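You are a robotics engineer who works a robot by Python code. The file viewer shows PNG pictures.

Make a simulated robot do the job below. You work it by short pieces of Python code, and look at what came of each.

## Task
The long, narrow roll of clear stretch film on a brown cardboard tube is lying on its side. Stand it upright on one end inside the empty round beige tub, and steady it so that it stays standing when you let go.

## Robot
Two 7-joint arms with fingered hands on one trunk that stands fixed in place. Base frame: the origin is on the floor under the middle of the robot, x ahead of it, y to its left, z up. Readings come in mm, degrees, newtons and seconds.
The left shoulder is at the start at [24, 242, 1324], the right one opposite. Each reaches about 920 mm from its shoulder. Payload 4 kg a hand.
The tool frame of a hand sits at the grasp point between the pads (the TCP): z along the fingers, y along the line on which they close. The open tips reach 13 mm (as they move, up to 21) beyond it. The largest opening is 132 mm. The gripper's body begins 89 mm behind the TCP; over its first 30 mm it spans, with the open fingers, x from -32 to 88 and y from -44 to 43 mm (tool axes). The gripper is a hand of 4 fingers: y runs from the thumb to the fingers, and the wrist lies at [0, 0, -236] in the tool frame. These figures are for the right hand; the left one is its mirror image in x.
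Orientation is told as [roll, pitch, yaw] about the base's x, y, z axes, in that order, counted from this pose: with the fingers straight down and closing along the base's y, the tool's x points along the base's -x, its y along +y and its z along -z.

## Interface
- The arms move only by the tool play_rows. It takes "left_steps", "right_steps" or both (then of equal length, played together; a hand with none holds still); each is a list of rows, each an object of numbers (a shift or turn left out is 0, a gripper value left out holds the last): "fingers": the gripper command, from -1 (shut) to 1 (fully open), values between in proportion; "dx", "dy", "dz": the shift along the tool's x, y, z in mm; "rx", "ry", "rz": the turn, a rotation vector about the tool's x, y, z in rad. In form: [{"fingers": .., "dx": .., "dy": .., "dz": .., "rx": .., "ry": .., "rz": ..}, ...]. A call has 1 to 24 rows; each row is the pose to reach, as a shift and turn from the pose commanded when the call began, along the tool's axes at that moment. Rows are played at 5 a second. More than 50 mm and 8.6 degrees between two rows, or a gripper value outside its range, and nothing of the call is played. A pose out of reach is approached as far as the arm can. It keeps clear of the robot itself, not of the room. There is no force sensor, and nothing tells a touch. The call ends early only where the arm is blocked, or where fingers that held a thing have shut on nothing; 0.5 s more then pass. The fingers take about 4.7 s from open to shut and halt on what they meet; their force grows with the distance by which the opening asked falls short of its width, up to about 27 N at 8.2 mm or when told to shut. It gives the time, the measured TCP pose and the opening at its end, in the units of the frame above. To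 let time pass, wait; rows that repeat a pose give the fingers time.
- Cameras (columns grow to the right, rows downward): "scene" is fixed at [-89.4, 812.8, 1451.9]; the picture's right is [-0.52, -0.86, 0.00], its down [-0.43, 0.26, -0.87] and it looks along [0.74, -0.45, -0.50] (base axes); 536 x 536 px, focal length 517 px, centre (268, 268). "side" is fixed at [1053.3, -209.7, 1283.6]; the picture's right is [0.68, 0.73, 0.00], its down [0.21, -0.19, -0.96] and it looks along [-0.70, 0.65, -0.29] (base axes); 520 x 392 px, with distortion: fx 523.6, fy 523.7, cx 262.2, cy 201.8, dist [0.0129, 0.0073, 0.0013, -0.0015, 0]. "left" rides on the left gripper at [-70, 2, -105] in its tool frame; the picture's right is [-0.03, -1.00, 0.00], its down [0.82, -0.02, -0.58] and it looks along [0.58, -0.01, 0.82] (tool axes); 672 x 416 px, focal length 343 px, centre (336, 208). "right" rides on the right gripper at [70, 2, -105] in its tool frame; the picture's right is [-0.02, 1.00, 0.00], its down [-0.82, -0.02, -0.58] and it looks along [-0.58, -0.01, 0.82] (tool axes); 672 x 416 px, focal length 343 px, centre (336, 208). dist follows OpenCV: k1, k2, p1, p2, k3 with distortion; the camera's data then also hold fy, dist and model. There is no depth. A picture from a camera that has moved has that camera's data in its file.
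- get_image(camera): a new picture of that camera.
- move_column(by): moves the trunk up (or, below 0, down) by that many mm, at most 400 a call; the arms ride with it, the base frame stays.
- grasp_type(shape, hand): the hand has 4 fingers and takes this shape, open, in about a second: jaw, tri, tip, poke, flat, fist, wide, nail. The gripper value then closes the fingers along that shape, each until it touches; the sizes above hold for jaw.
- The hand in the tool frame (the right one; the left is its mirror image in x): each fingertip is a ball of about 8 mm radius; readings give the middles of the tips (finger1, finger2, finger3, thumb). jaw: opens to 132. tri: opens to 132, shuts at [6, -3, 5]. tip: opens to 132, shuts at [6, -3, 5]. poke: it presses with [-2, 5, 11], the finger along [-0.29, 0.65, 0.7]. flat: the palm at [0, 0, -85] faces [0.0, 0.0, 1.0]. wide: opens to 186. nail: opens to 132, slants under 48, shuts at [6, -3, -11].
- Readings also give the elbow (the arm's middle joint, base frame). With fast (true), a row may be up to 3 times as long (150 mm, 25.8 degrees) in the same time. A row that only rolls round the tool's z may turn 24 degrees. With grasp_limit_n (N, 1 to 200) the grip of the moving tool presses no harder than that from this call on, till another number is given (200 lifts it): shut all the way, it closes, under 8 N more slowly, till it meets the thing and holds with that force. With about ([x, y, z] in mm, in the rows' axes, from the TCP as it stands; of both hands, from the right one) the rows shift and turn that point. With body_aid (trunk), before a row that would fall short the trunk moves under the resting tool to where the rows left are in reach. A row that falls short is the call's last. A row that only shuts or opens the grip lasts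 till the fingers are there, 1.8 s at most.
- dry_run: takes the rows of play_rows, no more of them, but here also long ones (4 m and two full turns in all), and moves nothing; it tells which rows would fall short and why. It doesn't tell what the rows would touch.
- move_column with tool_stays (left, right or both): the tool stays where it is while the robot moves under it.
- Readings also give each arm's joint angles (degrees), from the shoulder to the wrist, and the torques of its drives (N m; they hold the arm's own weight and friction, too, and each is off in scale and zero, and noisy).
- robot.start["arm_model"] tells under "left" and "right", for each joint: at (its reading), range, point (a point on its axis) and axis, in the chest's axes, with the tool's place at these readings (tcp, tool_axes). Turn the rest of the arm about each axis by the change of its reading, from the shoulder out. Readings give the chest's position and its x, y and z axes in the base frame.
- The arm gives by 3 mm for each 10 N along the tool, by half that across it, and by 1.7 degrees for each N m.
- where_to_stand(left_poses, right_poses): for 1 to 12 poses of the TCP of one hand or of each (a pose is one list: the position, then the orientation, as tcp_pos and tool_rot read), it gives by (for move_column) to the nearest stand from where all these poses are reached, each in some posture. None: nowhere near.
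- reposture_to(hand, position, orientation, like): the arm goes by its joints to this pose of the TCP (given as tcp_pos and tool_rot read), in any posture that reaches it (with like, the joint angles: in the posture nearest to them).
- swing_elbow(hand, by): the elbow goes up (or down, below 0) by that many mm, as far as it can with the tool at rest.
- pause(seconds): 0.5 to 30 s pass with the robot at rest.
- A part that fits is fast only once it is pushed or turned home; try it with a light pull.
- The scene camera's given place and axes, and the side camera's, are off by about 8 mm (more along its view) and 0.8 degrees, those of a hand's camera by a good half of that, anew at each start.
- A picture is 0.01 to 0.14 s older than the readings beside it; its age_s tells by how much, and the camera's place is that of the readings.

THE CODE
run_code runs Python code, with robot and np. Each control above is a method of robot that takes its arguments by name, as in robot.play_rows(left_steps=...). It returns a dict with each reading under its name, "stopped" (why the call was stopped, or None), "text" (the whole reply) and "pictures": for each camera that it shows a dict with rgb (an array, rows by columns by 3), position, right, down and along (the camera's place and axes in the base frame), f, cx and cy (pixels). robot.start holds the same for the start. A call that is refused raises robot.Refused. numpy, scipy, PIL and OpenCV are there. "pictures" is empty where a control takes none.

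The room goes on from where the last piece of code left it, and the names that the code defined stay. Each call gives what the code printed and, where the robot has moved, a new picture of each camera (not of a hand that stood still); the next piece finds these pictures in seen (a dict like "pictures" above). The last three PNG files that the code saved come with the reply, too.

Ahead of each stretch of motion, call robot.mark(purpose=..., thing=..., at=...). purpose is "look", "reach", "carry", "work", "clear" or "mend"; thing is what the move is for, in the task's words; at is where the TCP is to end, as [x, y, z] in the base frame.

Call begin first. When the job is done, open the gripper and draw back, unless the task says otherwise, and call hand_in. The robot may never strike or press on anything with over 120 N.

Request:
begin()

```text
The code runs in /workdir/runs/start0.
t: 0.0
left_tcp_pos: [379.5, 390.8, 1247.5]
left_tool_rot: [0.0, 0.0, -0.1]
left_opening: 131.6
left_shape: jaw
left_fingertips: [[-17.2, 73.9, 3.8], [17.7, 74.4, 5.3], [17.6, -73.7, 4.4], [-16.8, -73.8, 5.2]]
left_joint angles: [-10.0, 120.4, 20.8, 115.3, -59.7, 84.3, -57.7]
left_joint torques: [8.97, 11.59, 6.58, -3.5, 0.03, 0.0, -0.08]
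left_elbow: [85.7, 541.7, 1501.4]
right_tcp_pos: [542.9, 18.9, 1165.8]
right_tool_rot: [0.0, 0.1, 0.0]
right_opening: 131.8
right_shape: jaw
right_fingertips: [[18.2, 74.2, 5.1], [-18.1, 73.8, 4.9], [-18.4, -73.9, 4.5], [17.2, -74.0, 5.0]]
right_joint angles: [86.7, 5.6, -69.2, 72.0, 79.4, -108.0, -26.0]
right_joint torques: [23.22, -3.6, 3.99, -0.34, 0.02, -0.2, -0.09]
right_elbow: [379.6, -245.3, 1309.1]
trunk travel left (down, up): [-549.0, 206.0]
chest position: [5.1, 0.7, 1322.4]
chest axes: [[0.9999, 0.0002, -0.0155], [-0.0002, 1.0, -0.0001], [0.0155, 0.0001, 0.9999]]
at 0 s; pictures: scene, right, left, side
```

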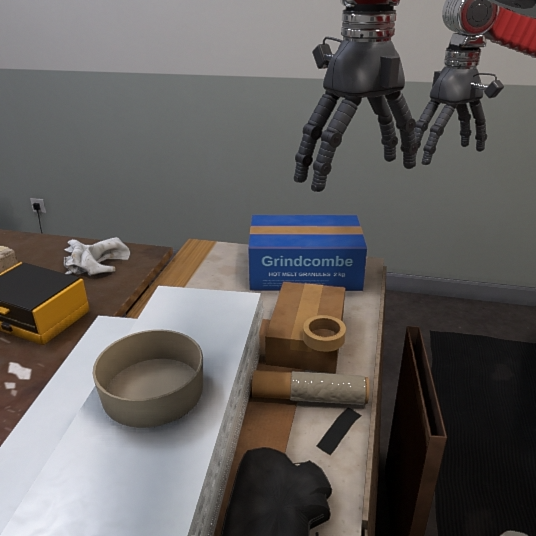

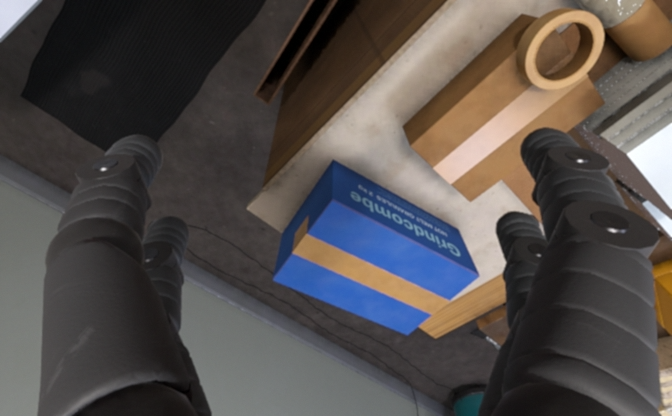

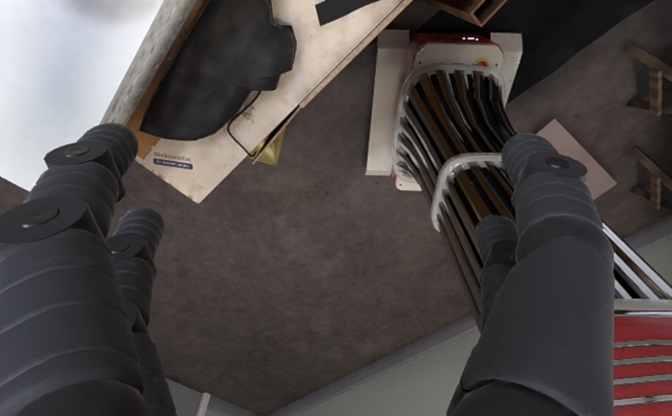

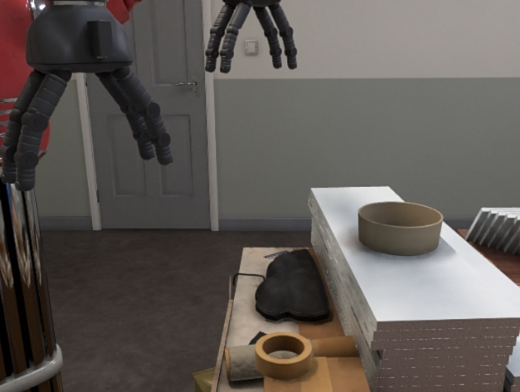

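```python
from PIL import Image
import json
S=robot.start
print(S.keys())
for k,v in S['pictures'].items():
    print(k,{a:(b if a!='rgb' else b.shape) for a,b in v.items()})
print(json.dumps(S['arm_model'],default=str))
def crop(p,box,sc,name):
    im=Image.fromarray(p['rgb']).crop(box)
    im=im.resize((im.width*sc,im.height*sc),Image.BICUBIC); im.save(name)
P0=S['pictures']
crop(P0['scene'],(220,260,420,460),5,'a.png')
crop(P0['side'],(200,280,400,392),6,'b.png')
crop(P0['scene'],(70,290,270,450),6,'c.png')
```

```text
dict_keys(['stopped', 'text', 't', 'left_tcp_pos', 'left_tool_rot', 'left_opening', 'left_shape', 'left_fingertips', 'left_joint angles', 'left_joint torques', 'left_elbow', 'right_tcp_pos', 'right_tool_rot', 'right_opening', 'right_shape', 'right_fingertips', 'right_joint angles', 'right_joint torques', 'right_elbow', 'trunk travel left (down, up)', 'chest position', 'chest axes', 'pictures', 'arm_model'])
scene {'position': array([ -89.4,  812.8, 1451.9]), 'right': array([-0.5156, -0.8568,  0.    ]), 'down': array([-0.4284,  0.2577, -0.8661]), 'along': array([ 0.7421, -0.4465, -0.4999]), 'f': 516.8, 'cx': 268.0, 'cy': 268.0, 'age_s': 0.071, 'rgb': (536, 536, 3)}
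right {'position': array([ 474.1,   20.8, 1270.2]), 'right': array([ 0.0253,  0.9997, -0.0013]), 'down': array([ 0.8168, -0.0199,  0.5766]), 'along': array([ 0.5763, -0.0156, -0.8171]), 'f': 342.9, 'cx': 336.0, 'cy': 208.0, 'age_s': 0.03, 'rgb': (416, 672, 3)}
left {'position': array([ 448.5,  392.5, 1352.1]), 'right': array([ 2.440e-02, -9.997e-01,  2.000e-04]), 'down': array([-0.8152, -0.0198,  0.5789]), 'along': array([-0.5787, -0.0143, -0.8154]), 'f': 342.9, 'cx': 336.0, 'cy': 208.0, 'age_s': 0.025, 'rgb': (416, 672, 3)}
side {'position': array([1053.3, -209.7, 1283.6]), 'right': array([0.679 , 0.7342, 0.    ]), 'down': array([ 0.2103, -0.1945, -0.9581]), 'along': array([-0.7034,  0.6505, -0.2864]), 'f': 523.6, 'cx': 262.2, 'cy': 201.8, 'fy': 523.7, 'dist': array([ 0.0129,  0.0073,  0.0013, -0.0015,  0.    ]), 'model': 'radial', 'age_s': 0.106, 'rgb': (392, 520, 3)}
{"left": {"at": [-10.04, 120.36, 20.84, 115.32, -59.7, 84.3, -57.68], "range": [[-66.0, 170.0], [-23.0, 147.0], [-147.0, 147.0], [2.0, 144.0], [-164.0, 164.0], [-115.0, 115.0], [-172.0, 172.0]], "point": [[18.9, 170.3, 1.5], [18.9, 242.3, 1.5], [28.3, 333.8, 54.3], [80.0, 541.9, 181.8], [183.3, 508.0, 188.6], [370.3, 390.0, 169.4], [371.2, 390.0, 114.4]], "axis": [[0.0, -1.0, -0.0001], [0.9848, 0.0, -0.1735], [-0.0877, -0.8629, -0.4978], [0.2105, 0.4724, -0.8559], [-0.8426, 0.5316, 0.0862], [0.5342, 0.8453, 0.0084], [-0.0157, -0.0001, 0.9999]], "slides": [false, false, false, false, false, false, false], "tcp": [374.0, 390.1, -66.9], "tool_axes": [[-0.9999, -0.0004, -0.0157], [-0.0004, 1.0, 0.0001], [0.0157, 0.0001, -0.9999]]}, "right": {"at": [86.74, 5.56, -69.23, 72.03, 79.42, -107.97, -26.0], "range": [[-66.0, 170.0], [-23.0, 147.0], [-147.0, 147.0], [2.0, 144.0], [-164.0, 164.0], [-115.0, 115.0], [-172.0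, 172.0]], "point": [[18.9, -170.5, 1.5], [18.9, -242.5, 1.5], [124.4, -252.7, -4.4], [373.7, -248.0, -7.5], [444.8, -170.4, 20.4], [536.2, 19.4, 90.3], [537.0, 19.4, 35.3]], "axis": [[0.0, -1.0, -0.0001], [-0.0561, 0.0001, -0.9984], [0.9937, -0.0969, -0.0558], [0.0181, -0.353, 0.9355], [0.4116, 0.8553, 0.3148], [0.899, -0.4377, 0.0137], [0.0152, 0.0, -0.9999]], "slides": [false, false, false, false, false, false, false], "tcp": [539.8, 19.4, -146.0], "tool_axes": [[-0.9999, -0.0007, -0.0152], [-0.0007, 1.0, 0.0], [0.0152, 0.0, -0.9999]]}}
at 0 s; pictures: a.png, b.png, c.png
```

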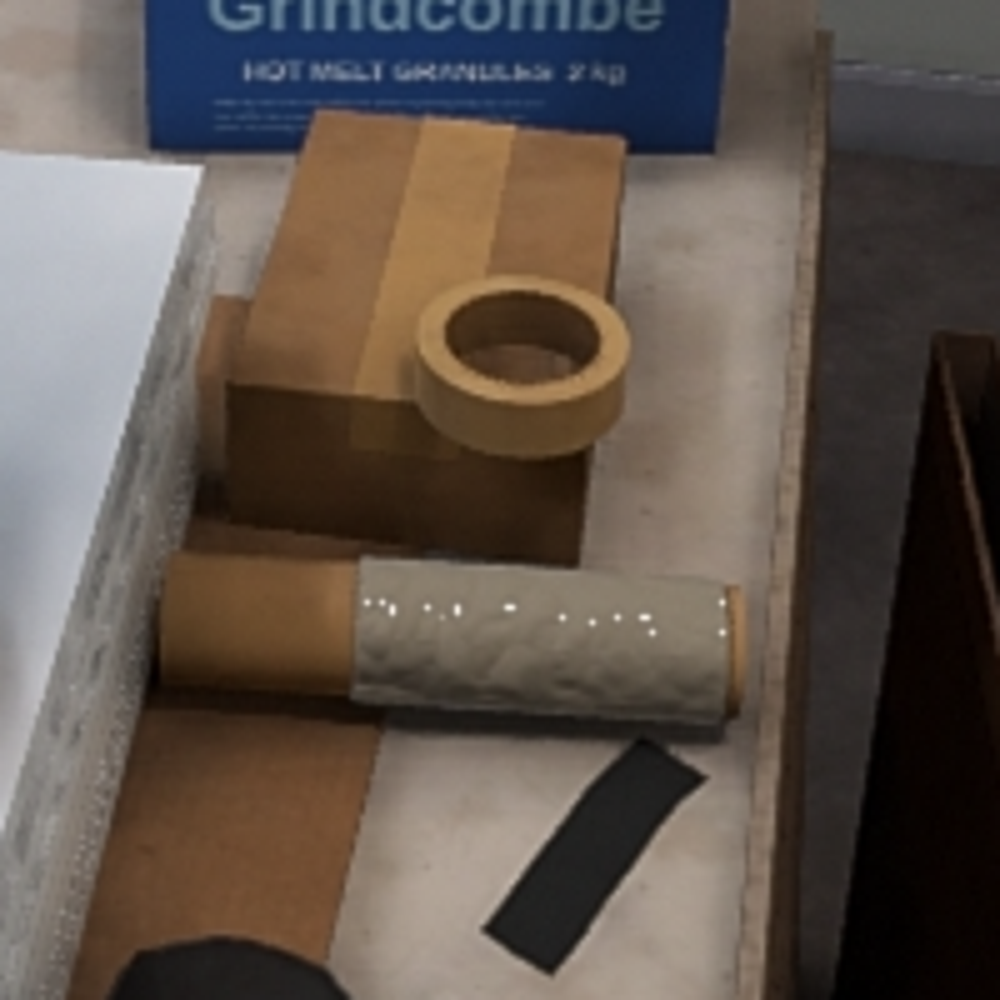

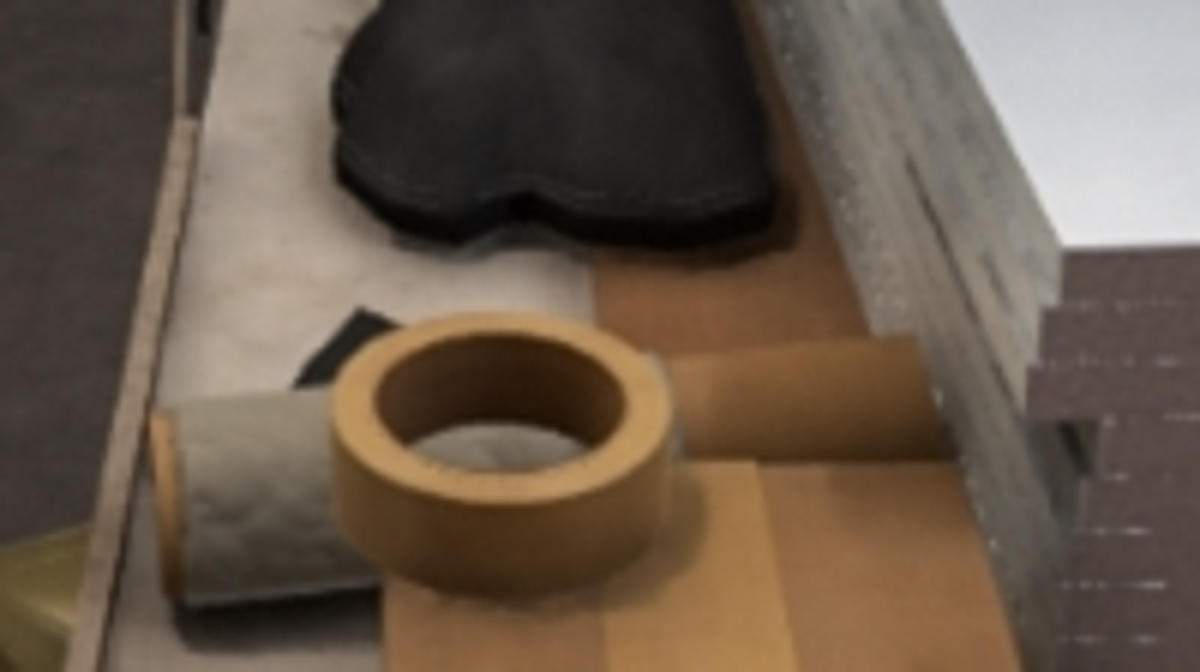

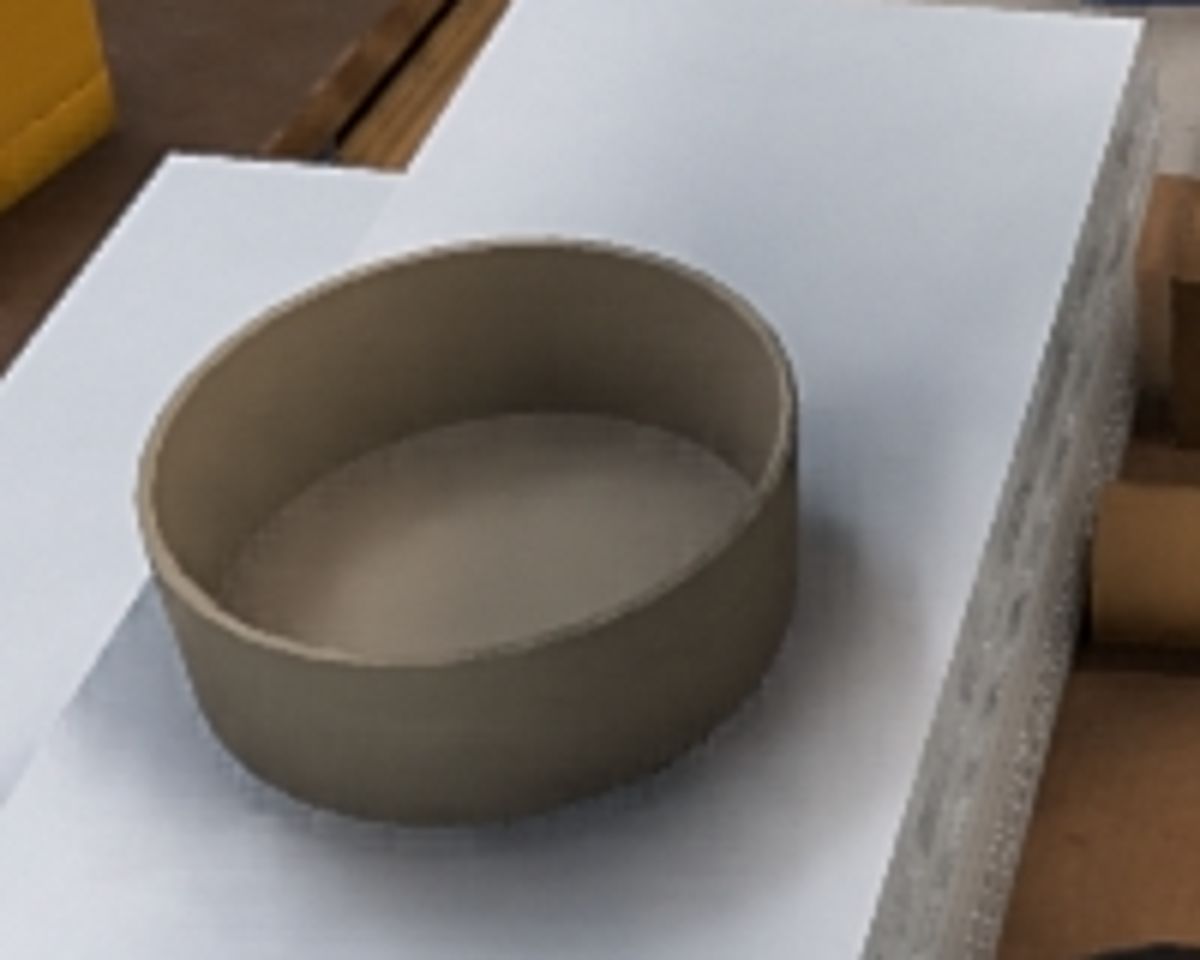

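```python
crop(P0['side'],(290,170,520,392),5,'a.png')
crop(P0['right'],(440,0,672,200),5,'b.png')
crop(P0['left'],(80,0,430,220),3,'c.png')
```

```text
at 0 s; pictures: a.png, b.png, c.png
```

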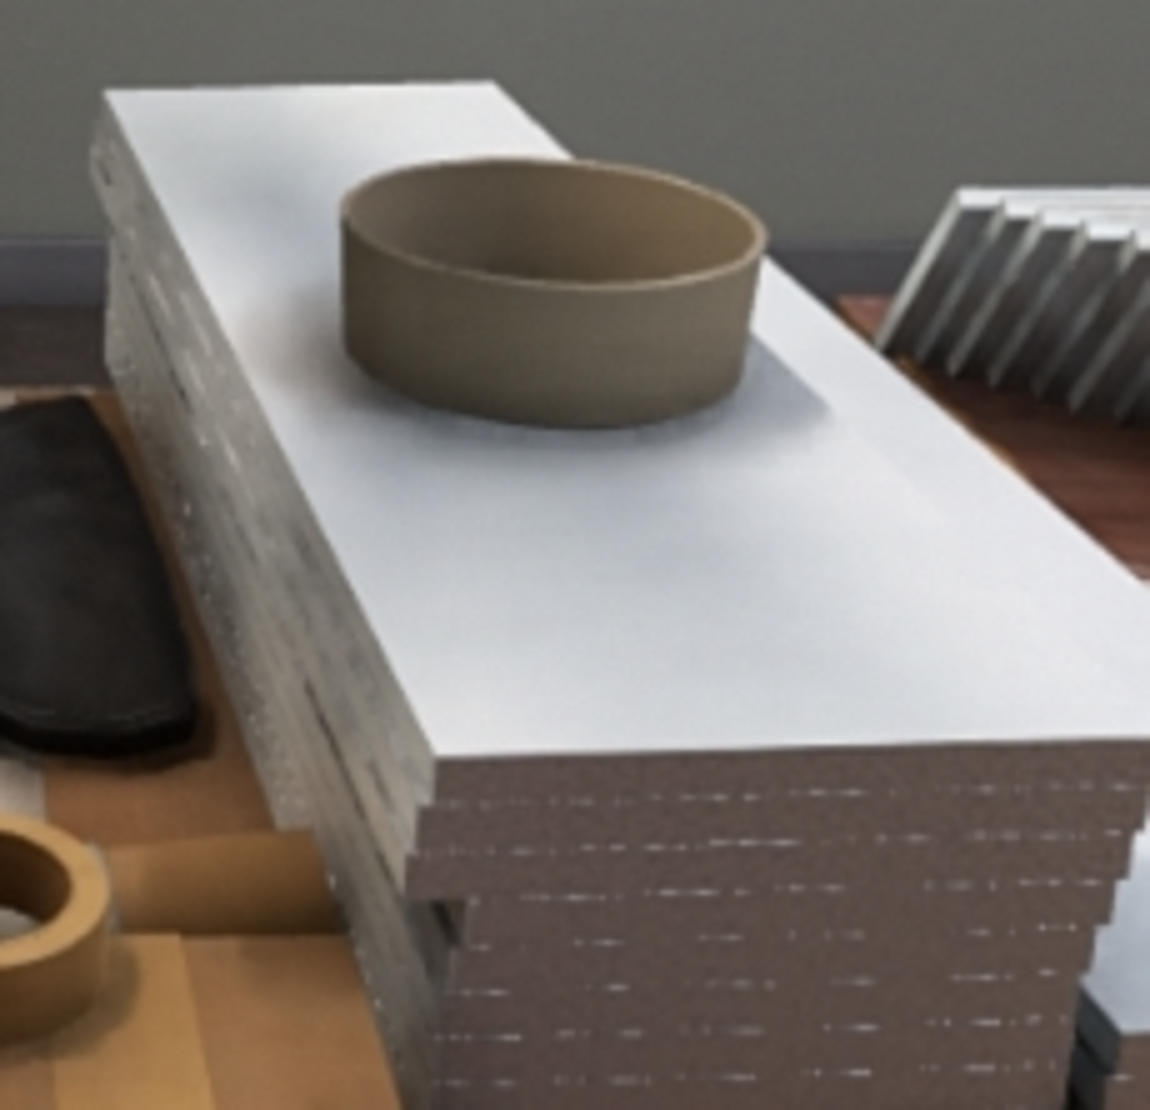

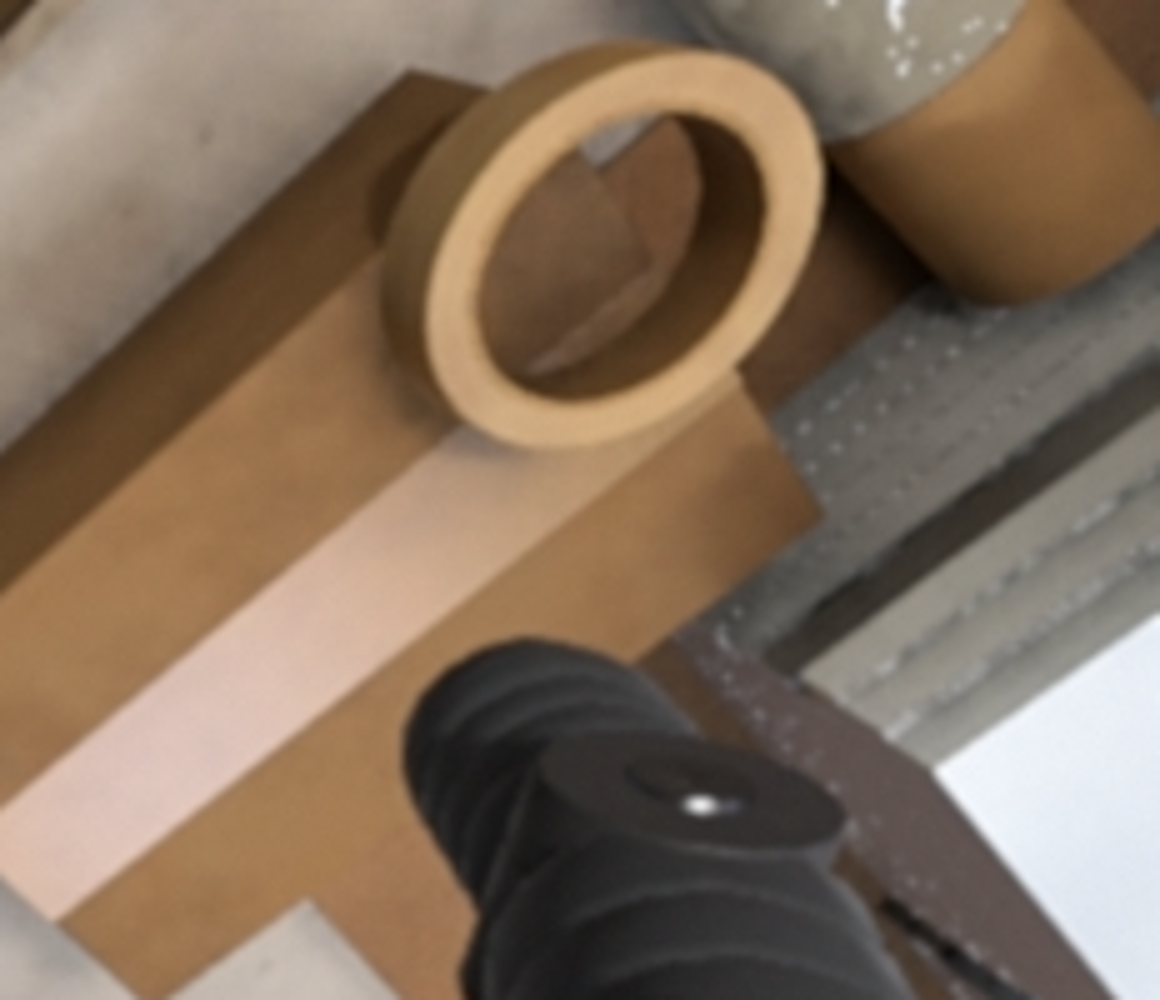

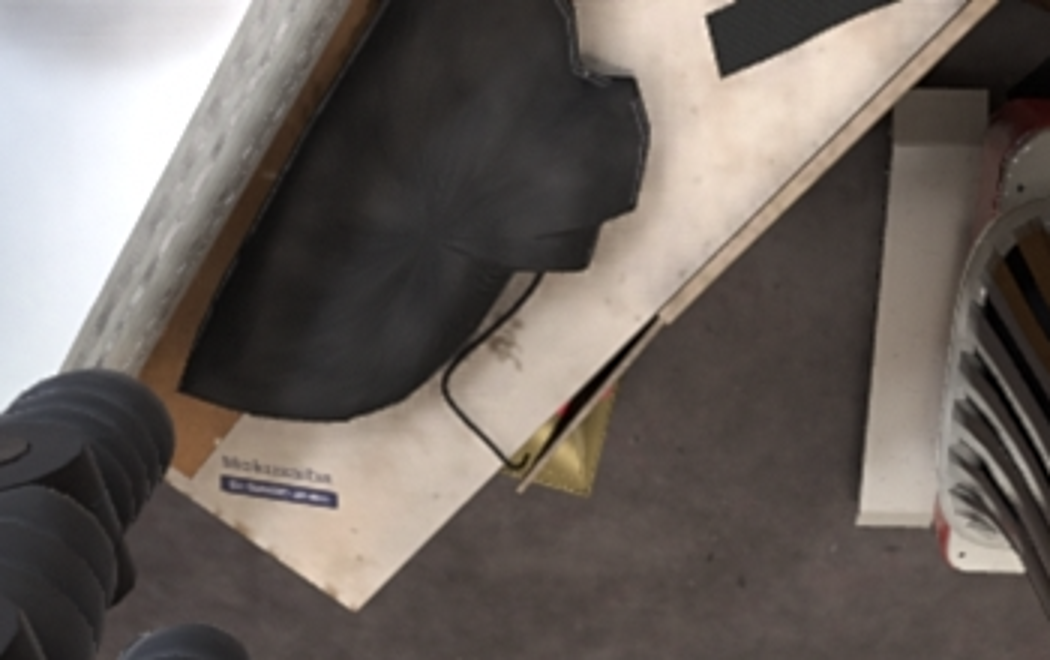

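```python
import cv2
from scipy.spatial.transform import Rotation as Rot
from scipy.optimize import least_squares
def camR(p): return np.array([p['right'],p['down'],p['along']],float)
def ray(p,u,v):
    fy=p.get('fy',p['f'])
    if 'dist' in p:
        K=np.array([[p['f'],0,p['cx']],[0,fy,p['cy']],[0,0,1]])
        x,y=cv2.undistortPoints(np.array([[[u,v]]],float),K,np.array(p['dist'],float))[0,0]
    else: x,y=(u-p['cx'])/p['f'],(v-p['cy'])/fy
    d=camR(p).T@np.array([x,y,1]); return np.array(p['position'],float),d/np.linalg.norm(d)
def proj(p,X):
    X=np.atleast_2d(X).astype(float)
    c=(X-p['position'])@camR(p).T
    x=c[:,0]/c[:,2]; y=c[:,1]/c[:,2]
    if 'dist' in p:
        k1,k2,p1,p2,k3=p['dist']; r2=x*x+y*y; k=1+k1*r2+k2*r2*r2
        x,y=x*k+2*p1*x*y+p2*(r2+2*x*x), y*k+p1*(r2+2*y*y)+2*p2*x*y
    return np.stack([x*p['f']+p['cx'],y*p.get('fy',p['f'])+p['cy']],1)
def tri(obs):
    A=np.zeros((3,3));b=np.zeros(3)
    for p,u,v in obs:
        o,d=ray(p,u,v); M=np.eye(3)-np.outer(d,d); A+=M;b+=M@o
    X=np.linalg.solve(A,b)
    return X.round(1),[(proj(p,X)[0]-[u,v]).round(1) for p,u,v in obs]
def onz(p,u,v,z):
    o,d=ray(p,u,v); return o+d*(z-o[2])/d[2]
sc,sd,rc,lc=[P0[k] for k in('scene','side','right','left')]
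print('stack corner',tri([(sc,260.5,293),(sd,377.4,321.2),(rc,627,154)]))
print('tape',tri([(sc,324.6,327.4),(sd,283.7,347.5),(rc,564.6,50)]))
print('strip1',tri([(sc,317,446.4),(lc,315.3,4.7)]))
print('strip2',tri([(sc,330.2,455),(lc,320.7,26),(sd,260.3,331.5)]))
print('box corner',tri([(sc,265.6,336.4),(rc,604,103.4)]))
print('tub top',tri([(sc,148,365),(sd,400.6,214.6)]))
print('roll end',tri([(sc,367,390),(sd,228,364.5)]))
crop(sc,(230,200,400,360),6,'a.png'); crop(rc,(230,80,530,350),4,'b.png'); crop(sc,(200,400,400,536),5,'c.png')
```

```text
stack corner (array([667.7, 374.2, 892.9]), [array([ 0.2, -1.7]), array([-0.6,  4.2]), array([ 5.8, -1. ])])
tape (array([561. , 288.6, 839.3]), [array([ 0.9, -0.4]), array([-0.8,  2.5]), array([4.5, 0.5])])
strip1 (array([396.9, 422.5, 740.1]), [array([-0.4, -0. ]), array([0.4, 0.3])])
strip2 (array([370.1, 414.5, 739.2]), [array([-0.6,  0.7]), array([ 0.2, -1.3]), array([-1. , -0.6])])
box corner (array([636.3, 382.3, 804.1]), [array([-0.2, -0.2]), array([-0.2, -0.4])])
tub top (array([505.4, 666.4, 955.2]), [array([-4. , -2.8]), array([-3.1,  1.7])])
roll end (array([442.3, 274.9, 761.9]), [array([-0.5, -0. ]), array([-0.5, -0. ])])
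at 0 s; pictures: a.png, b.png, c.png
```

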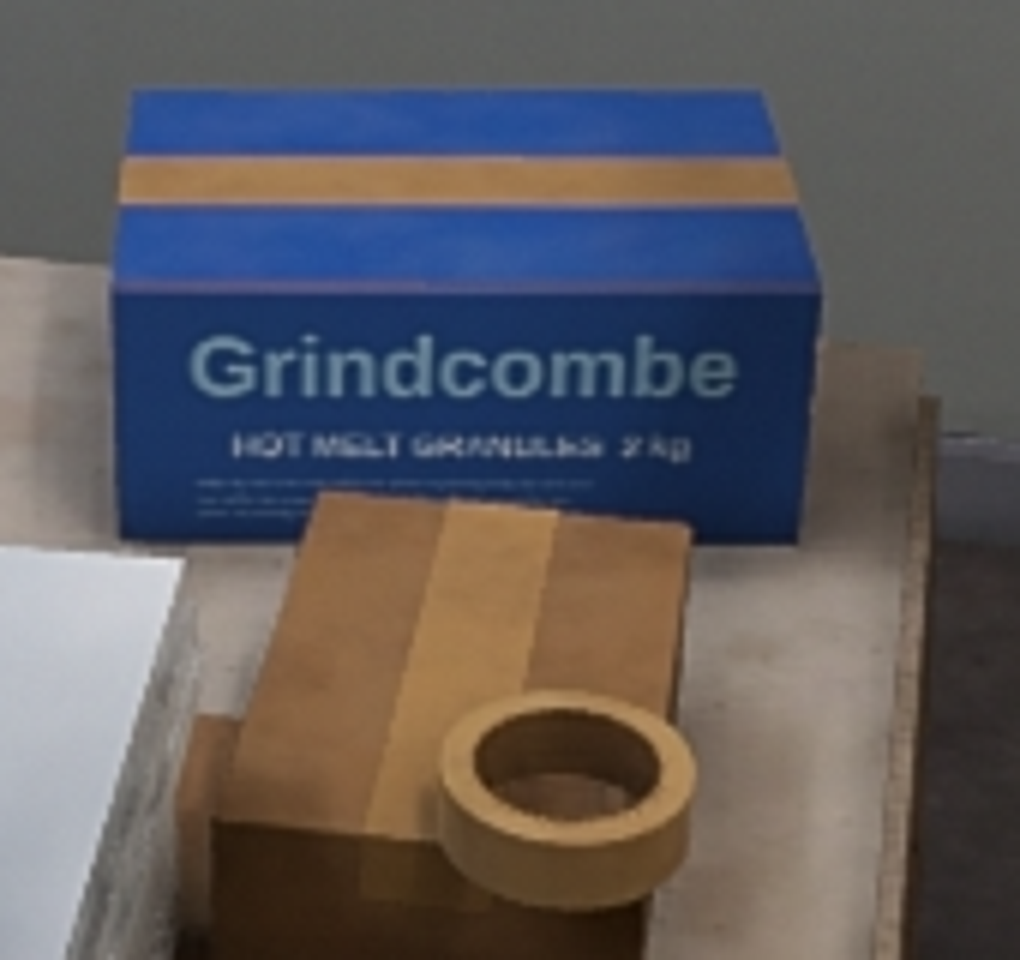

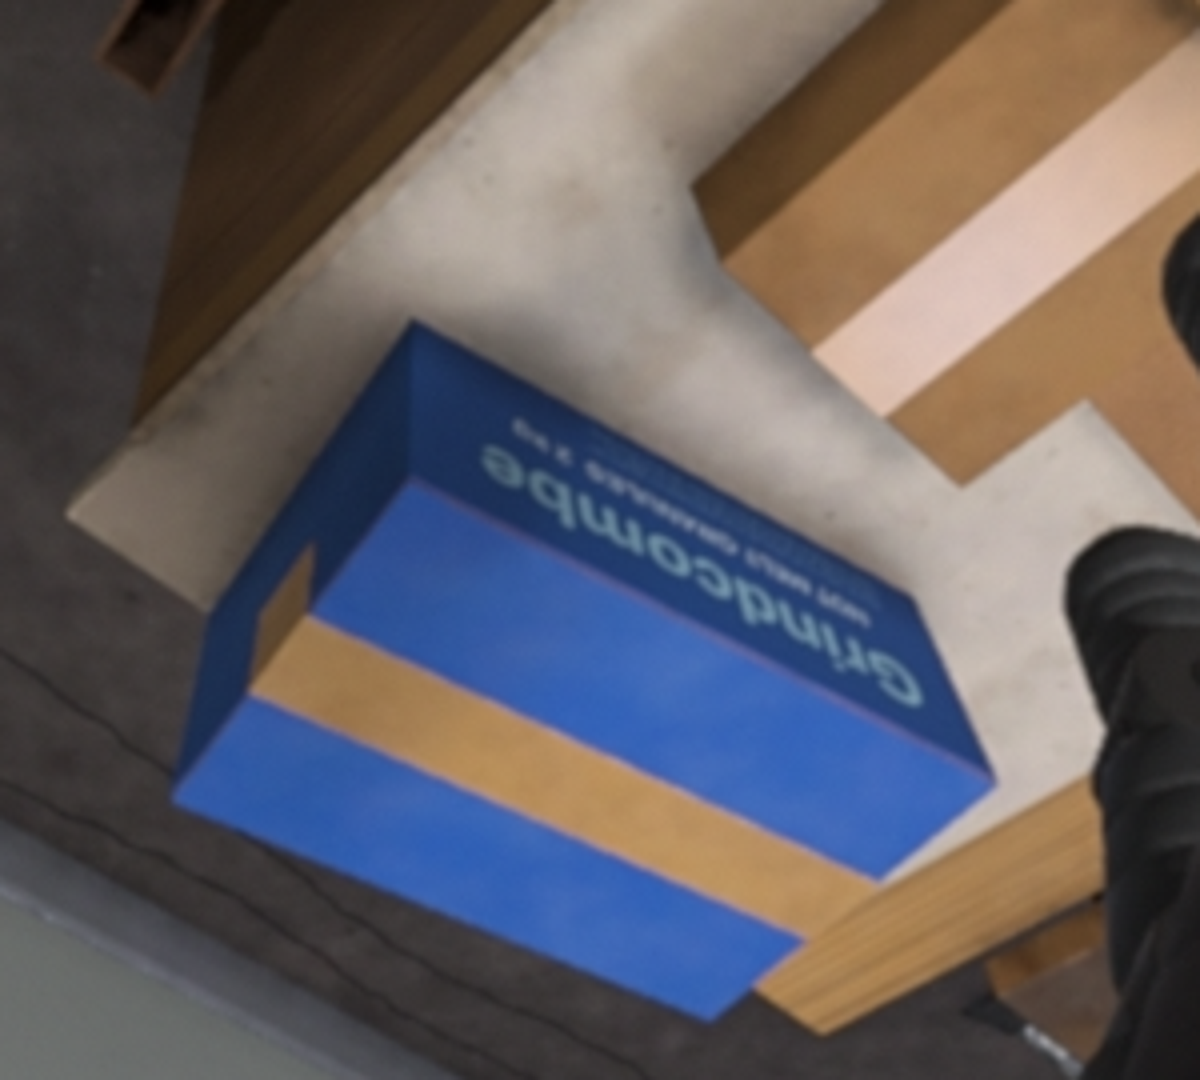

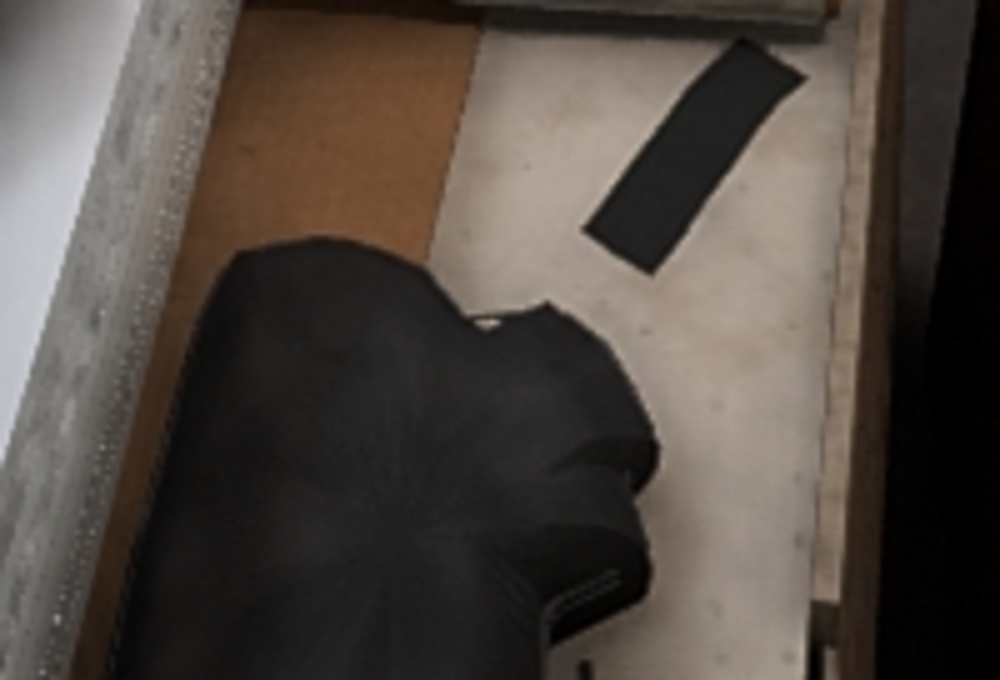

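```python
from PIL import ImageDraw
R0=np.diag([-1.,1,-1])
def rpy2R(r): return Rot.from_euler('xyz',r,degrees=True).as_matrix()@R0
def R2rpy(R): return Rot.from_matrix(R@R0.T).as_euler('xyz',degrees=True)
def tips(S,h):
    return np.array(S[h+'_tcp_pos'])+np.array(S[h+'_fingertips'])@rpy2R(S[h+'_tool_rot']).T
def show(p,box,sc_,name,pts=None,lines=None,gain=1.0,circ=None):
    a=p['rgb']
    if gain!=1: a=(255*(a/255.)**(1/gain)).astype(np.uint8)
    im=Image.fromarray(a).crop(box); im=im.resize((im.width*sc_,im.height*sc_),Image.BICUBIC)
    d=ImageDraw.Draw(im)
    T=lambda X:(proj(p,X)-box[:2])*sc_
    if pts is not None:
        for X,(u,v) in zip(np.atleast_2d(pts),T(pts)):
            r=3 if circ is None else circ*p['f']/((X-p['position'])@p['along'])*sc_
            d.ellipse([u-r,v-r,u+r,v+r],outline=(255,0,0))
    for L in (lines or []):
        d.line([tuple(q) for q in T(L)],fill=(0,255,0))
    im.save(name)
tp=np.vstack([tips(S,'left'),tips(S,'right')])
show(sc,(280,110,500,210),6,'a.png',tp,circ=8,gain=1.4)
show(sd,(0,30,310,210),4,'b.png',tp,circ=8,gain=1.4)
show(sd,(210,230,350,350),8,'c.png',gain=1.3)
```

```text
at 0 s; pictures: a.png, b.png, c.png
```

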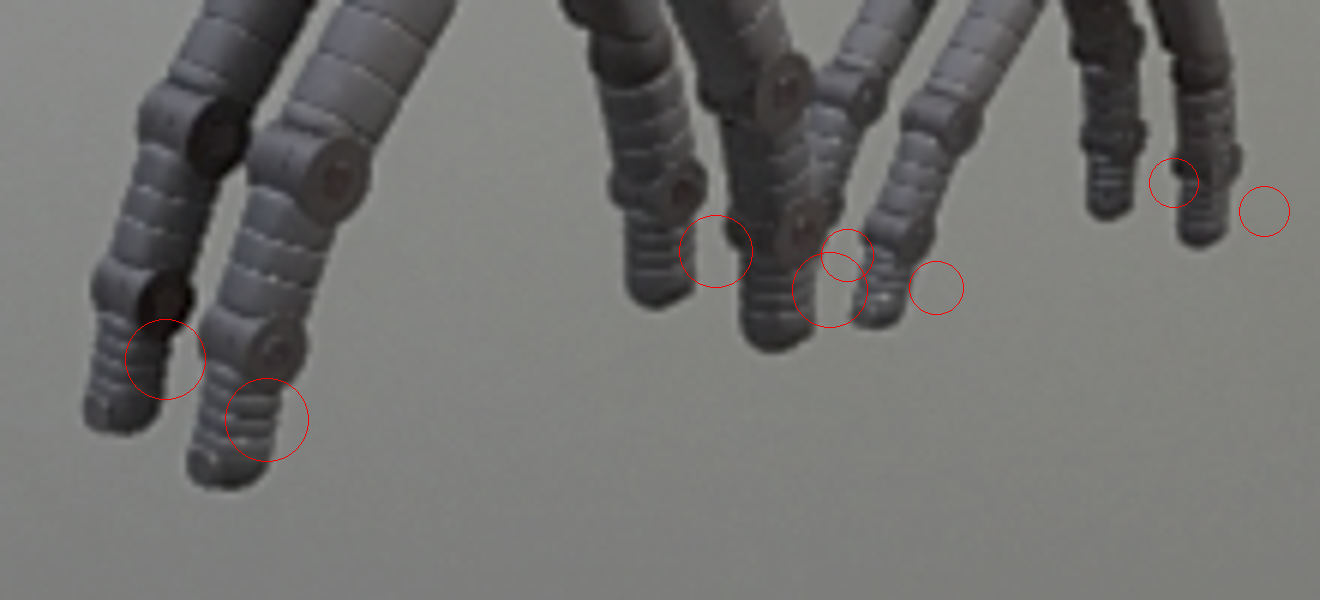

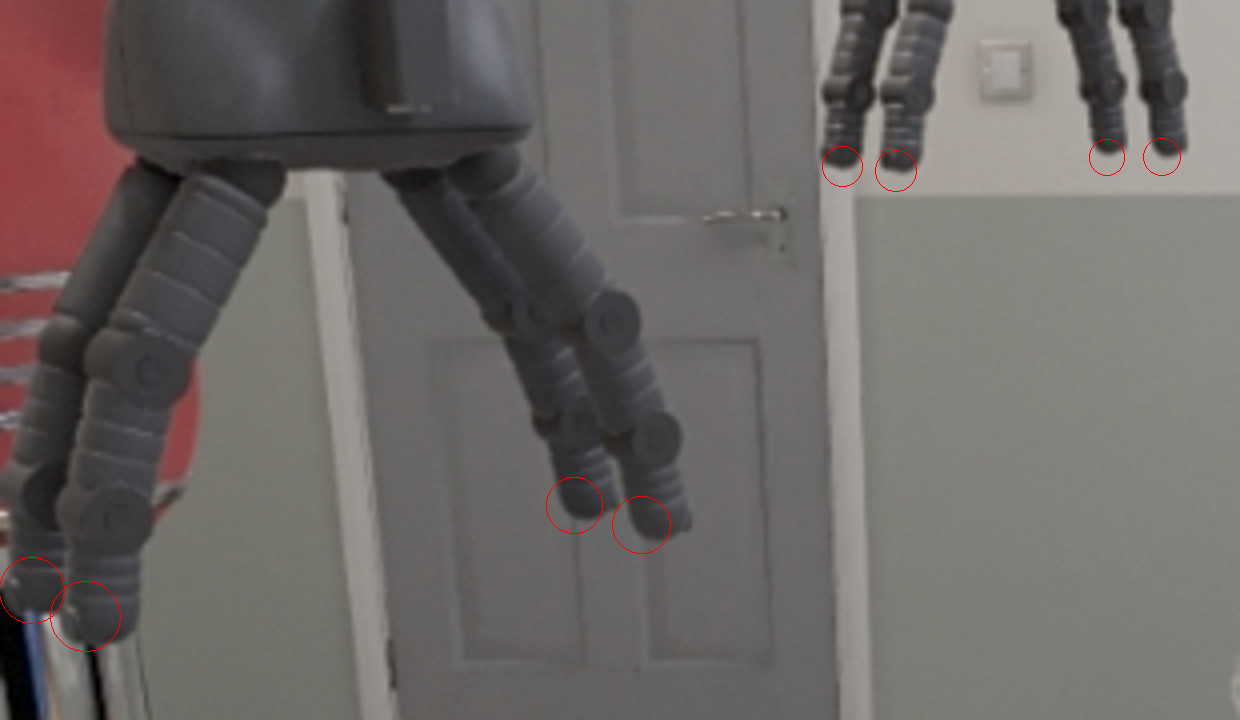

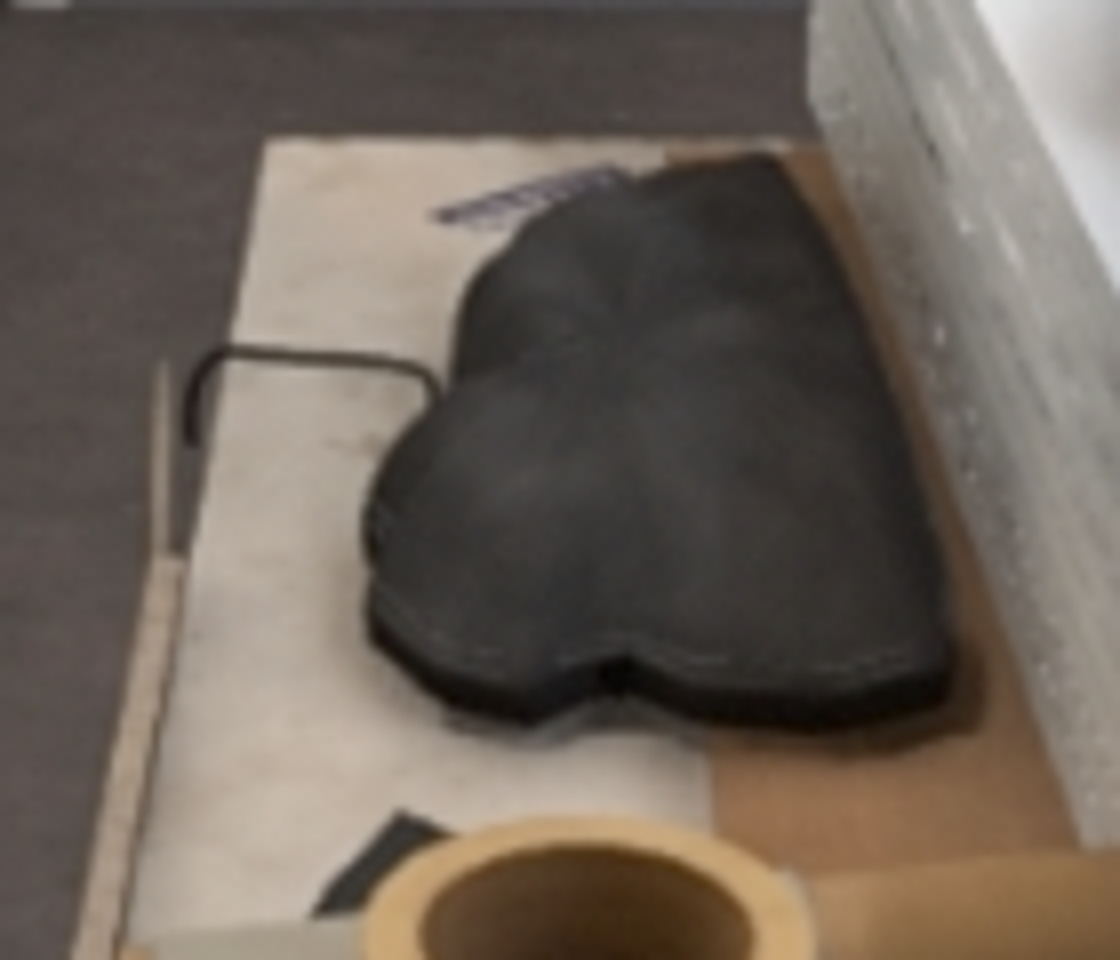

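```python
CN=['scene','side','left','right']
def corr(p,c):
    q=dict(p); R=camR(p); R2=Rot.from_rotvec(c[3:]).as_matrix()@R
    q['position']=np.array(p['position'])+R.T@c[:3]; q['right'],q['down'],q['along']=R2; return q
known=[] # (cam name, pic, X, uv, sigma)
def addtips(name,p,tp,org,s,pairs,sig=1.0):
    pr=(proj(p,tp)-org)*s
    for a,b in pairs:
        i=np.argmin(np.linalg.norm(pr-a,axis=1)); known.append((name,p,tp[i],np.array(b)/s+org,sig))
addtips('scene',sc,tp,np.array([280,110]),6,[((165,359),(124,396)),((267,420),(231,449)),((716,251),(658,274)),((829,290),(777,316)),((936,288),(880,303)),((1174,183),(1109,197)),((1264,211),(1202,224))])
addtips('side',sd,tp,np.array([0,30]),4,[((32,590),(38,582)),((86,616),(98,610)),((574,505),(584,492)),((641,524),(655,511)),((842,166),(843,148)),((896,171),(900,151)),((1107,157),(1108,136)),((1162,156),(1167,137))])
def C(o,s,u,v): return (o[0]+u/s,o[1]+v/s)
A_=lambda u,v:('scene',sc,C((230,200),6,u,v)); B_=lambda u,v:('right',rc,C((230,80),4,u,v))
L_=lambda u,v:('left',lc,C((80,0),3,u,v)); D_=lambda u,v:('side',sd,C((210,230),8,u,v))
feat={
'stack':[('scene',sc,(260.7,293.1)),('side',sd,(377.4,321.2)),('right',rc,(627,154))],
'tape':[('scene',sc,(324.6,327.4)),('side',sd,(283.7,347.3)),('right',rc,(564.2,50.8))],
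'T strip1':[('scene',sc,(316.8,446.2)),L_(706,14)],
'T strip2':[('scene',sc,(330.2,455)),L_(722,78),D_(401,809)],
'boxc':[('scene',sc,(265.6,336.4)),('right',rc,(604,103.4))],
'T boxb':[('scene',sc,C((220,260),5,579,568)),('right',rc,C((440,0),5,411,68))],
'box2':[A_(320,491),B_(962,488)],'box3':[A_(692,523),B_(724,266)],
'blue1':[A_(133,91),B_(710,1023)],'blue2':[A_(762,91),B_(172,799)],'blue3':[A_(822,287),B_(413,480)],'blue4':[A_(111,287),B_(997,781)],
'T blue5':[A_(797,544),B_(413,319)],'T blue6':[A_(120,541),B_(914,592)],
'T corner':[A_(921,350),B_(66,514)],
'T corner2':[L_(357,611),D_(265,140)],
'rim':[L_(664,318),D_(168,556),('scene',sc,C((200,400),5,826,601))],
'T card':[L_(190,479),D_(665,153)],
}
def BA(feat,known,verbose=True):
    names=list(feat)
    X0=np.array([tri([(p,*uv) for n,p,uv in feat[k]])[0] for k in names])
    def res(x):
        c=dict(zip(CN,x[:24].reshape(4,6))); zt=x[24]; X=x[25:].reshape(-1,3); r=[]
        for n in CN:
            s=1 if n in('scene','side') else .55
            r+=list(c[n]/(s*np.array([5,5,9,.009,.009,.009])))
        for n,p,Xk,uv,sg in known: r+=list((proj(corr(p,c[n]),Xk)[0]-uv)/sg)
        for k,Xk in zip(names,X):
            for n,p,uv in feat[k]: r+=list((proj(corr(p,c[n]),Xk)[0]-uv)/.5)
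            if k.startswith('T '): r.append((Xk[2]-zt)/1.5)
        return np.array(r)
    o=least_squares(res,np.r_[np.zeros(24),740,X0.ravel()],loss='soft_l1',x_scale='jac')
    c=dict(zip(CN,o.x[:24].reshape(4,6))); X=dict(zip(names,o.x[25:].reshape(-1,3)))
    if verbose:
        print('cost',o.cost,'table',o.x[24])
        for n in CN: print(n,c[n][:3].round(1),np.degrees(c[n][3:]).round(2))
        for k in names: print(k,X[k].round(1),[tuple((proj(corr(p,c[n]),X[k])[0]-uv).round(1)) for n,p,uv in feat[k]])
        print([tuple((proj(corr(p,c[n]),Xk)[0]-uv).round(1)) for n,p,Xk,uv,sg in known])
    return c,X,o.x[24]
np.set_printoptions(suppress=True,legacy='1.25') if int(np.__version__.split('.')[0])>=2 else np.set_printoptions(suppress=True)
CC,XX,zt=BA(feat,known)
```

```text
cost 14.491000144935358 table 734.1439419175271
scene [ -1.   -1.2 -15. ] [-0.28 -0.51 -0.93]
side [-8.   0.7  6. ] [ 0.37 -0.28 -0.6 ]
left [ 3.3 -0.5 -2.3] [-0.06 -0.32 -0.1 ]
right [-1.7 -1.3 -3.4] [ 0.11 -0.06  0.17]
stack [665.6 366.8 894.5] [(0.1, -0.1), (0.1, -0.0), (-0.0, -0.1)]
tape [558.7 282.5 839.9] [(0.1, 0.3), (-0.3, -0.0), (0.1, 0.3)]
T strip1 [399.1 416.4 734. ] [(-0.2, -0.0), (0.1, 0.1)]
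T strip2 [370.3 408.3 734.4] [(0.1, 0.2), (-0.0, -0.3), (-0.1, -0.1)]
boxc [631.8 377.6 810.7] [(-0.1, -0.1), (-0.0, -0.1)]
T boxb [530.6 271.1 735.2] [(-0.8, -0.0), (-0.2, -0.2)]
box2 [789.4 229.4 812.5] [(0.1, 0.1), (0.0, 0.1)]
box3 [687.8 122.  815. ] [(-0.2, -0.2), (-0.1, -0.1)]
blue1 [1076.1  147.2  862. ] [(-0.0, -0.1), (-0.0, -0.1)]
blue2 [910.1 -99.7 862.9] [(0.1, 0.1), (0.0, 0.1)]
blue3 [747.3   8.1 861.6] [(-0.4, -0.3), (-0.1, -0.2)]
blue4 [910.9 254.5 858.6] [(0.1, 0.3), (0.0, 0.2)]
T blue5 [748.4   6.9 734. ] [(-0.3, -0.2), (-0.1, -0.2)]
T blue6 [907.9 254.7 733.9] [(0.5, 0.4), (0.2, 0.5)]
T corner [ 850.4 -162.7  733.6] [(0.3, -0.2), (0.2, 0.1)]
T corner2 [ 16.5 674.2 734.1] [(0.1, 0.0), (0.1, -0.0)]
rim [241.2 442.9 742.1] [(0.0, 0.1), (0.3, 0.1), (0.1, -0.0)]
T card [122.  763.8 734.2] [(-0.1, -0.0), (-0.1, 0.0)]
[(0.7, -0.7), (-0.5, 0.2), (0.8, 0.4), (-0.6, -0.4), (0.3, 0.2), (0.7, -0.1), (-0.0, -0.0), (0.4, 0.3), (-0.6, -0.4), (0.2, 0.1), (-0.2, 0.0), (0.5, -0.0), (-0.1, 0.4), (0.4, 0.4), (-0.3, -0.3)]
at 0 s; pictures: none, as the robot has not moved
```

```python
def cp(pics): return {n:corr(p,CC[n]) for n,p in pics.items()}
Q0=cp(P0); qs,qd,qr,ql=[Q0[k] for k in('scene','side','right','left')]
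rimp=[(qs,C((70,290),6,*a)) for a in [(137,495),(165,410),(250,325),(400,256),(545,236),(680,260),(770,330),(798,400),(780,480),(700,570),(560,638),(410,668),(280,655),(190,607)]]+[(qd,C((290,170),5,*a)) for a in [(340,212),(400,172),(520,157),(650,170),(740,205),(767,240),(720,277),(600,292),(470,278),(380,250)]]
botp=[(qs,C((70,290),6,*a)) for a in [(215,715),(290,790),(430,828),(560,812),(680,755),(770,668)]]+[(qd,C((290,170),5,*a)) for a in [(347,350),(420,398),(580,428),(680,416),(738,383)]]
def rs(x):
    return [np.linalg.norm(onz(p,*uv,x[2])[:2]-x[:2])-x[3] for p,uv in rimp]+[np.linalg.norm(onz(p,*uv,x[4])[:2]-x[:2])-x[5] for p,uv in botp]
o=least_squares(rs,[505,666,955,85,894,83]); TUB=o.x; print('tub',o.x.round(1),np.round(o.fun,1))
def linedist(p,uv,c,a):
    o_,d=ray(p,*uv); n=np.cross(d,a); n/=np.linalg.norm(n); return abs((o_-c)@n)
def circ(c,a,r,n=60):
    a=np.array(a,float); e=np.cross(a,[.3,.5,.8]); e/=np.linalg.norm(e); f=np.cross(a,e); t=np.linspace(0,2*np.pi,n)
    return np.array(c)+r*(np.outer(np.cos(t),e)+np.outer(np.sin(t),f))
fs=[(qs,C((220,260),5,*a)) for a in [(365,558),(540,566),(720,578),(355,700),(540,712),(720,726)]]+[(qd,C((200,280),6,*a)) for a in [(175,406),(325,387),(200,604),(375,586)]]
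ts=[(qs,C((220,260),5,*a)) for a in [(175,552),(355,561),(160,682),(350,694)]]+[(qd,C((200,280),6,*a)) for a in [(680,356),(910,335)]]+[(qr,C((440,0),5,*a)) for a in [(835,160),(930,265),(1062,3),(1155,112)]]
def rr(x):
    a=np.array([np.cos(x[2]),np.sin(x[2]),0]); c=np.array([x[0],350,x[1]])
    return [linedist(p,uv,c,a)-x[3] for p,uv in fs]+[linedist(p,uv,c,a)-x[4] for p,uv in ts]
o=least_squares(rr,[495,765,.95,28,26]); print('roll',o.x,np.degrees(o.x[2]),np.round(o.fun,1))
x=o.x; ra=np.array([np.cos(x[2]),np.sin(x[2]),0]); rc0=np.array([x[0],350,x[1]]); RF,RT=x[3],x[4]
def sfit(p,uv,r,c,a,s0):
    # point on visible surface -> axial coordinate
    o_,d=ray(p,*uv); w=o_-c; wp=w-a*(w@a); dp=d-a*(d@a)
    A=dp@dp;B=2*wp@dp;Cc=wp@wp-r*r; t=(-B-np.sqrt(max(B*B-4*A*Cc,0)))/2/A; return (w+t*d)@a
print('near end',sfit(qs,C((220,260),5,748,640),RT,rc0,ra,0),sfit(qd,C((200,280),6,151,460),RT,rc0,ra,0))
print('film near',sfit(qs,C((220,260),5,730,640),RF,rc0,ra,0),sfit(qd,C((200,280),6,179,460),RF,rc0,ra,0))
print('film far',sfit(qs,C((220,260),5,355,620),RF,rc0,ra,0),sfit(qr,C((440,0),5,950,85),RF,rc0,ra,0))
print('far end',sfit(qs,C((220,260),5,160,620),RT,rc0,ra,0),sfit(qr,C((440,0),5,1080,290),RT,rc0,ra,0),sfit(qd,C((200,280),6,935,390),RT,rc0,ra,0))
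nb=np.array([ra[1],-ra[0],0])
loc=lambda X:np.array([(X-rc0)@ra,(X-rc0)@nb,X[2]]).round(1)
for k in ['stack','tape','boxc','T boxb','rim','T strip1']: print(k,loc(XX[k]))
print('stack top edge',[loc(onz(qs,*C((70,290),6,*a),894.5)) for a in [(1143,18),(1000,500),(862,955)]],loc(onz(qd,*C((290,170),5,105,92),894.5)))
print('stack bottom edge',[loc(onz(qs,*C((200,400),5,*a),735)) for a in [(243,10),(160,320),(70,675)]],loc(onz(qr,*C((440,0),5,920,290),735)))
print('mitt',loc(onz(qs,*C((200,400),5,330,237),760)))
```

```text
tub [512.  656.5 953.7  81.9 897.3  76.4] [-1.3 -1.6 -1.6 -0.8  0.3  0.5 -1.  -0.4 -0.1 -0.1 -1.   0.3  0.8 -0.2
 -0.7 -3.4  2.1  4.4  0.2 -0.2  1.1  2.5  0.6 -0.2 -1.9 -1.3  0.8  1.5
  0.9  1.3  0.1 -2.2  1.1 -0.5  0.3]
roll [499.35189914 761.77586604   0.94185632  27.2959025   25.74661502] 53.964391908046 [ 0.3 -0.1 -1.9 -0.8  0.6  2.9 -2.9 -0.9  1.8  1.   1.2  0.5 -2.8 -1.4
  1.6  2.6 -0.9 -1.2 -0.3  0.8]
near end -103.9073134415531 -104.79357776067485
film near -97.00856158722712 -97.1923094893577
film far 43.87122793603438 44.21373107492919
far end 118.19540184685233 121.84376487750049 118.21181760706042
stack [111.4 124.5 894.5]
tape [-19.7  87.7 839.9]
boxc [100.2  90.9 810.7]
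T boxb [-45.4  71.6 735.2]
rim [ -76.8 -263.4  742.1]
T strip1 [  -5.3 -120.2  734. ]
stack top edge [array([112. , 124.6, 894.5]), array([ 130.4, -120.3,  894.5]), array([ 142.7, -275.8,  894.5])] [ 168.5 -587.7  894.5]
stack bottom edge [array([125.7, -20.9, 735. ]), array([ 138.7, -168.4,  735. ]), array([ 148.6, -297.3,  735. ])] [124.4  23.2 735. ]
mitt [  81.7 -151.2  760. ]
at 0 s; pictures: none, as the robot has not moved
```

```python
tp_=[(qs,C((220,260),5,*a)) for a in [(416,337),(523,274),(631,340),(523,401),(450,292),(600,295)]]+[(qr,C((440,0),5,*a)) for a in [(425,320),(560,448),(825,180),(700,52),(500,160),(745,350)]]+[(qd,C((200,280),6,*a)) for a in [(331,410),(502,311),(672,405),(502,502)]]
o=least_squares(lambda x:[np.linalg.norm(onz(p,*uv,x[2])[:2]-x[:2])-x[3] for p,uv in tp_],[558,282,840,41]); print(o.x,loc(o.x[:3]),o.fun.round(1)); TAPE=o.x
print('3rd board corner',tri([(qd,*C((290,170),5,405,900)),(qr,*C((440,0),5,800,675))]))
print(loc(tri([(qd,*C((290,170),5,405,900)),(qr,*C((440,0),5,800,675))])[0]))
print([loc(onz(qr,*C((440,0),5,*a),846)) for a in [(800,675),(1155,405)]])
E0=rc0+ra*-104; E1=rc0+ra*119
ls=[circ(E0,ra,RT),circ(E1,ra,RT),circ(rc0+ra*44,ra,RF),circ(rc0-ra*97,ra,RF),circ(TAPE[:3],[0,0,1],TAPE[3]),circ([*TUB[:2],TUB[2]],[0,0,1],TUB[3]),circ([*TUB[:2],TUB[4]],[0,0,1],TUB[5])]
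show(qs,(80,300,390,440),4,'a.png',lines=ls)
show(qd,(210,190,460,392),5,'b.png',lines=ls)
show(qs,(280,0,450,200),6,'c.png',gain=1.5)
```

```text
[559.4152898  282.01150566 841.05502562  42.68513205] [-19.6  88.6 841.1] [ 0.6  0.3  0.2  0.4 -1.9  1.   0.8  0.5  0.5 -0.6 -1.6 -0.3  0.1  0.1
  0.1  0. ]
3rd board corner (array([661.1, 361.5, 847.6]), [array([ 0.1, -0.1]), array([-0.1, -0.1])])
[104.5 124.  847.6]
[array([106.2, 123.8, 846. ]), array([111.5,  35.8, 846. ])]
at 0 s; pictures: a.png, b.png, c.png
```

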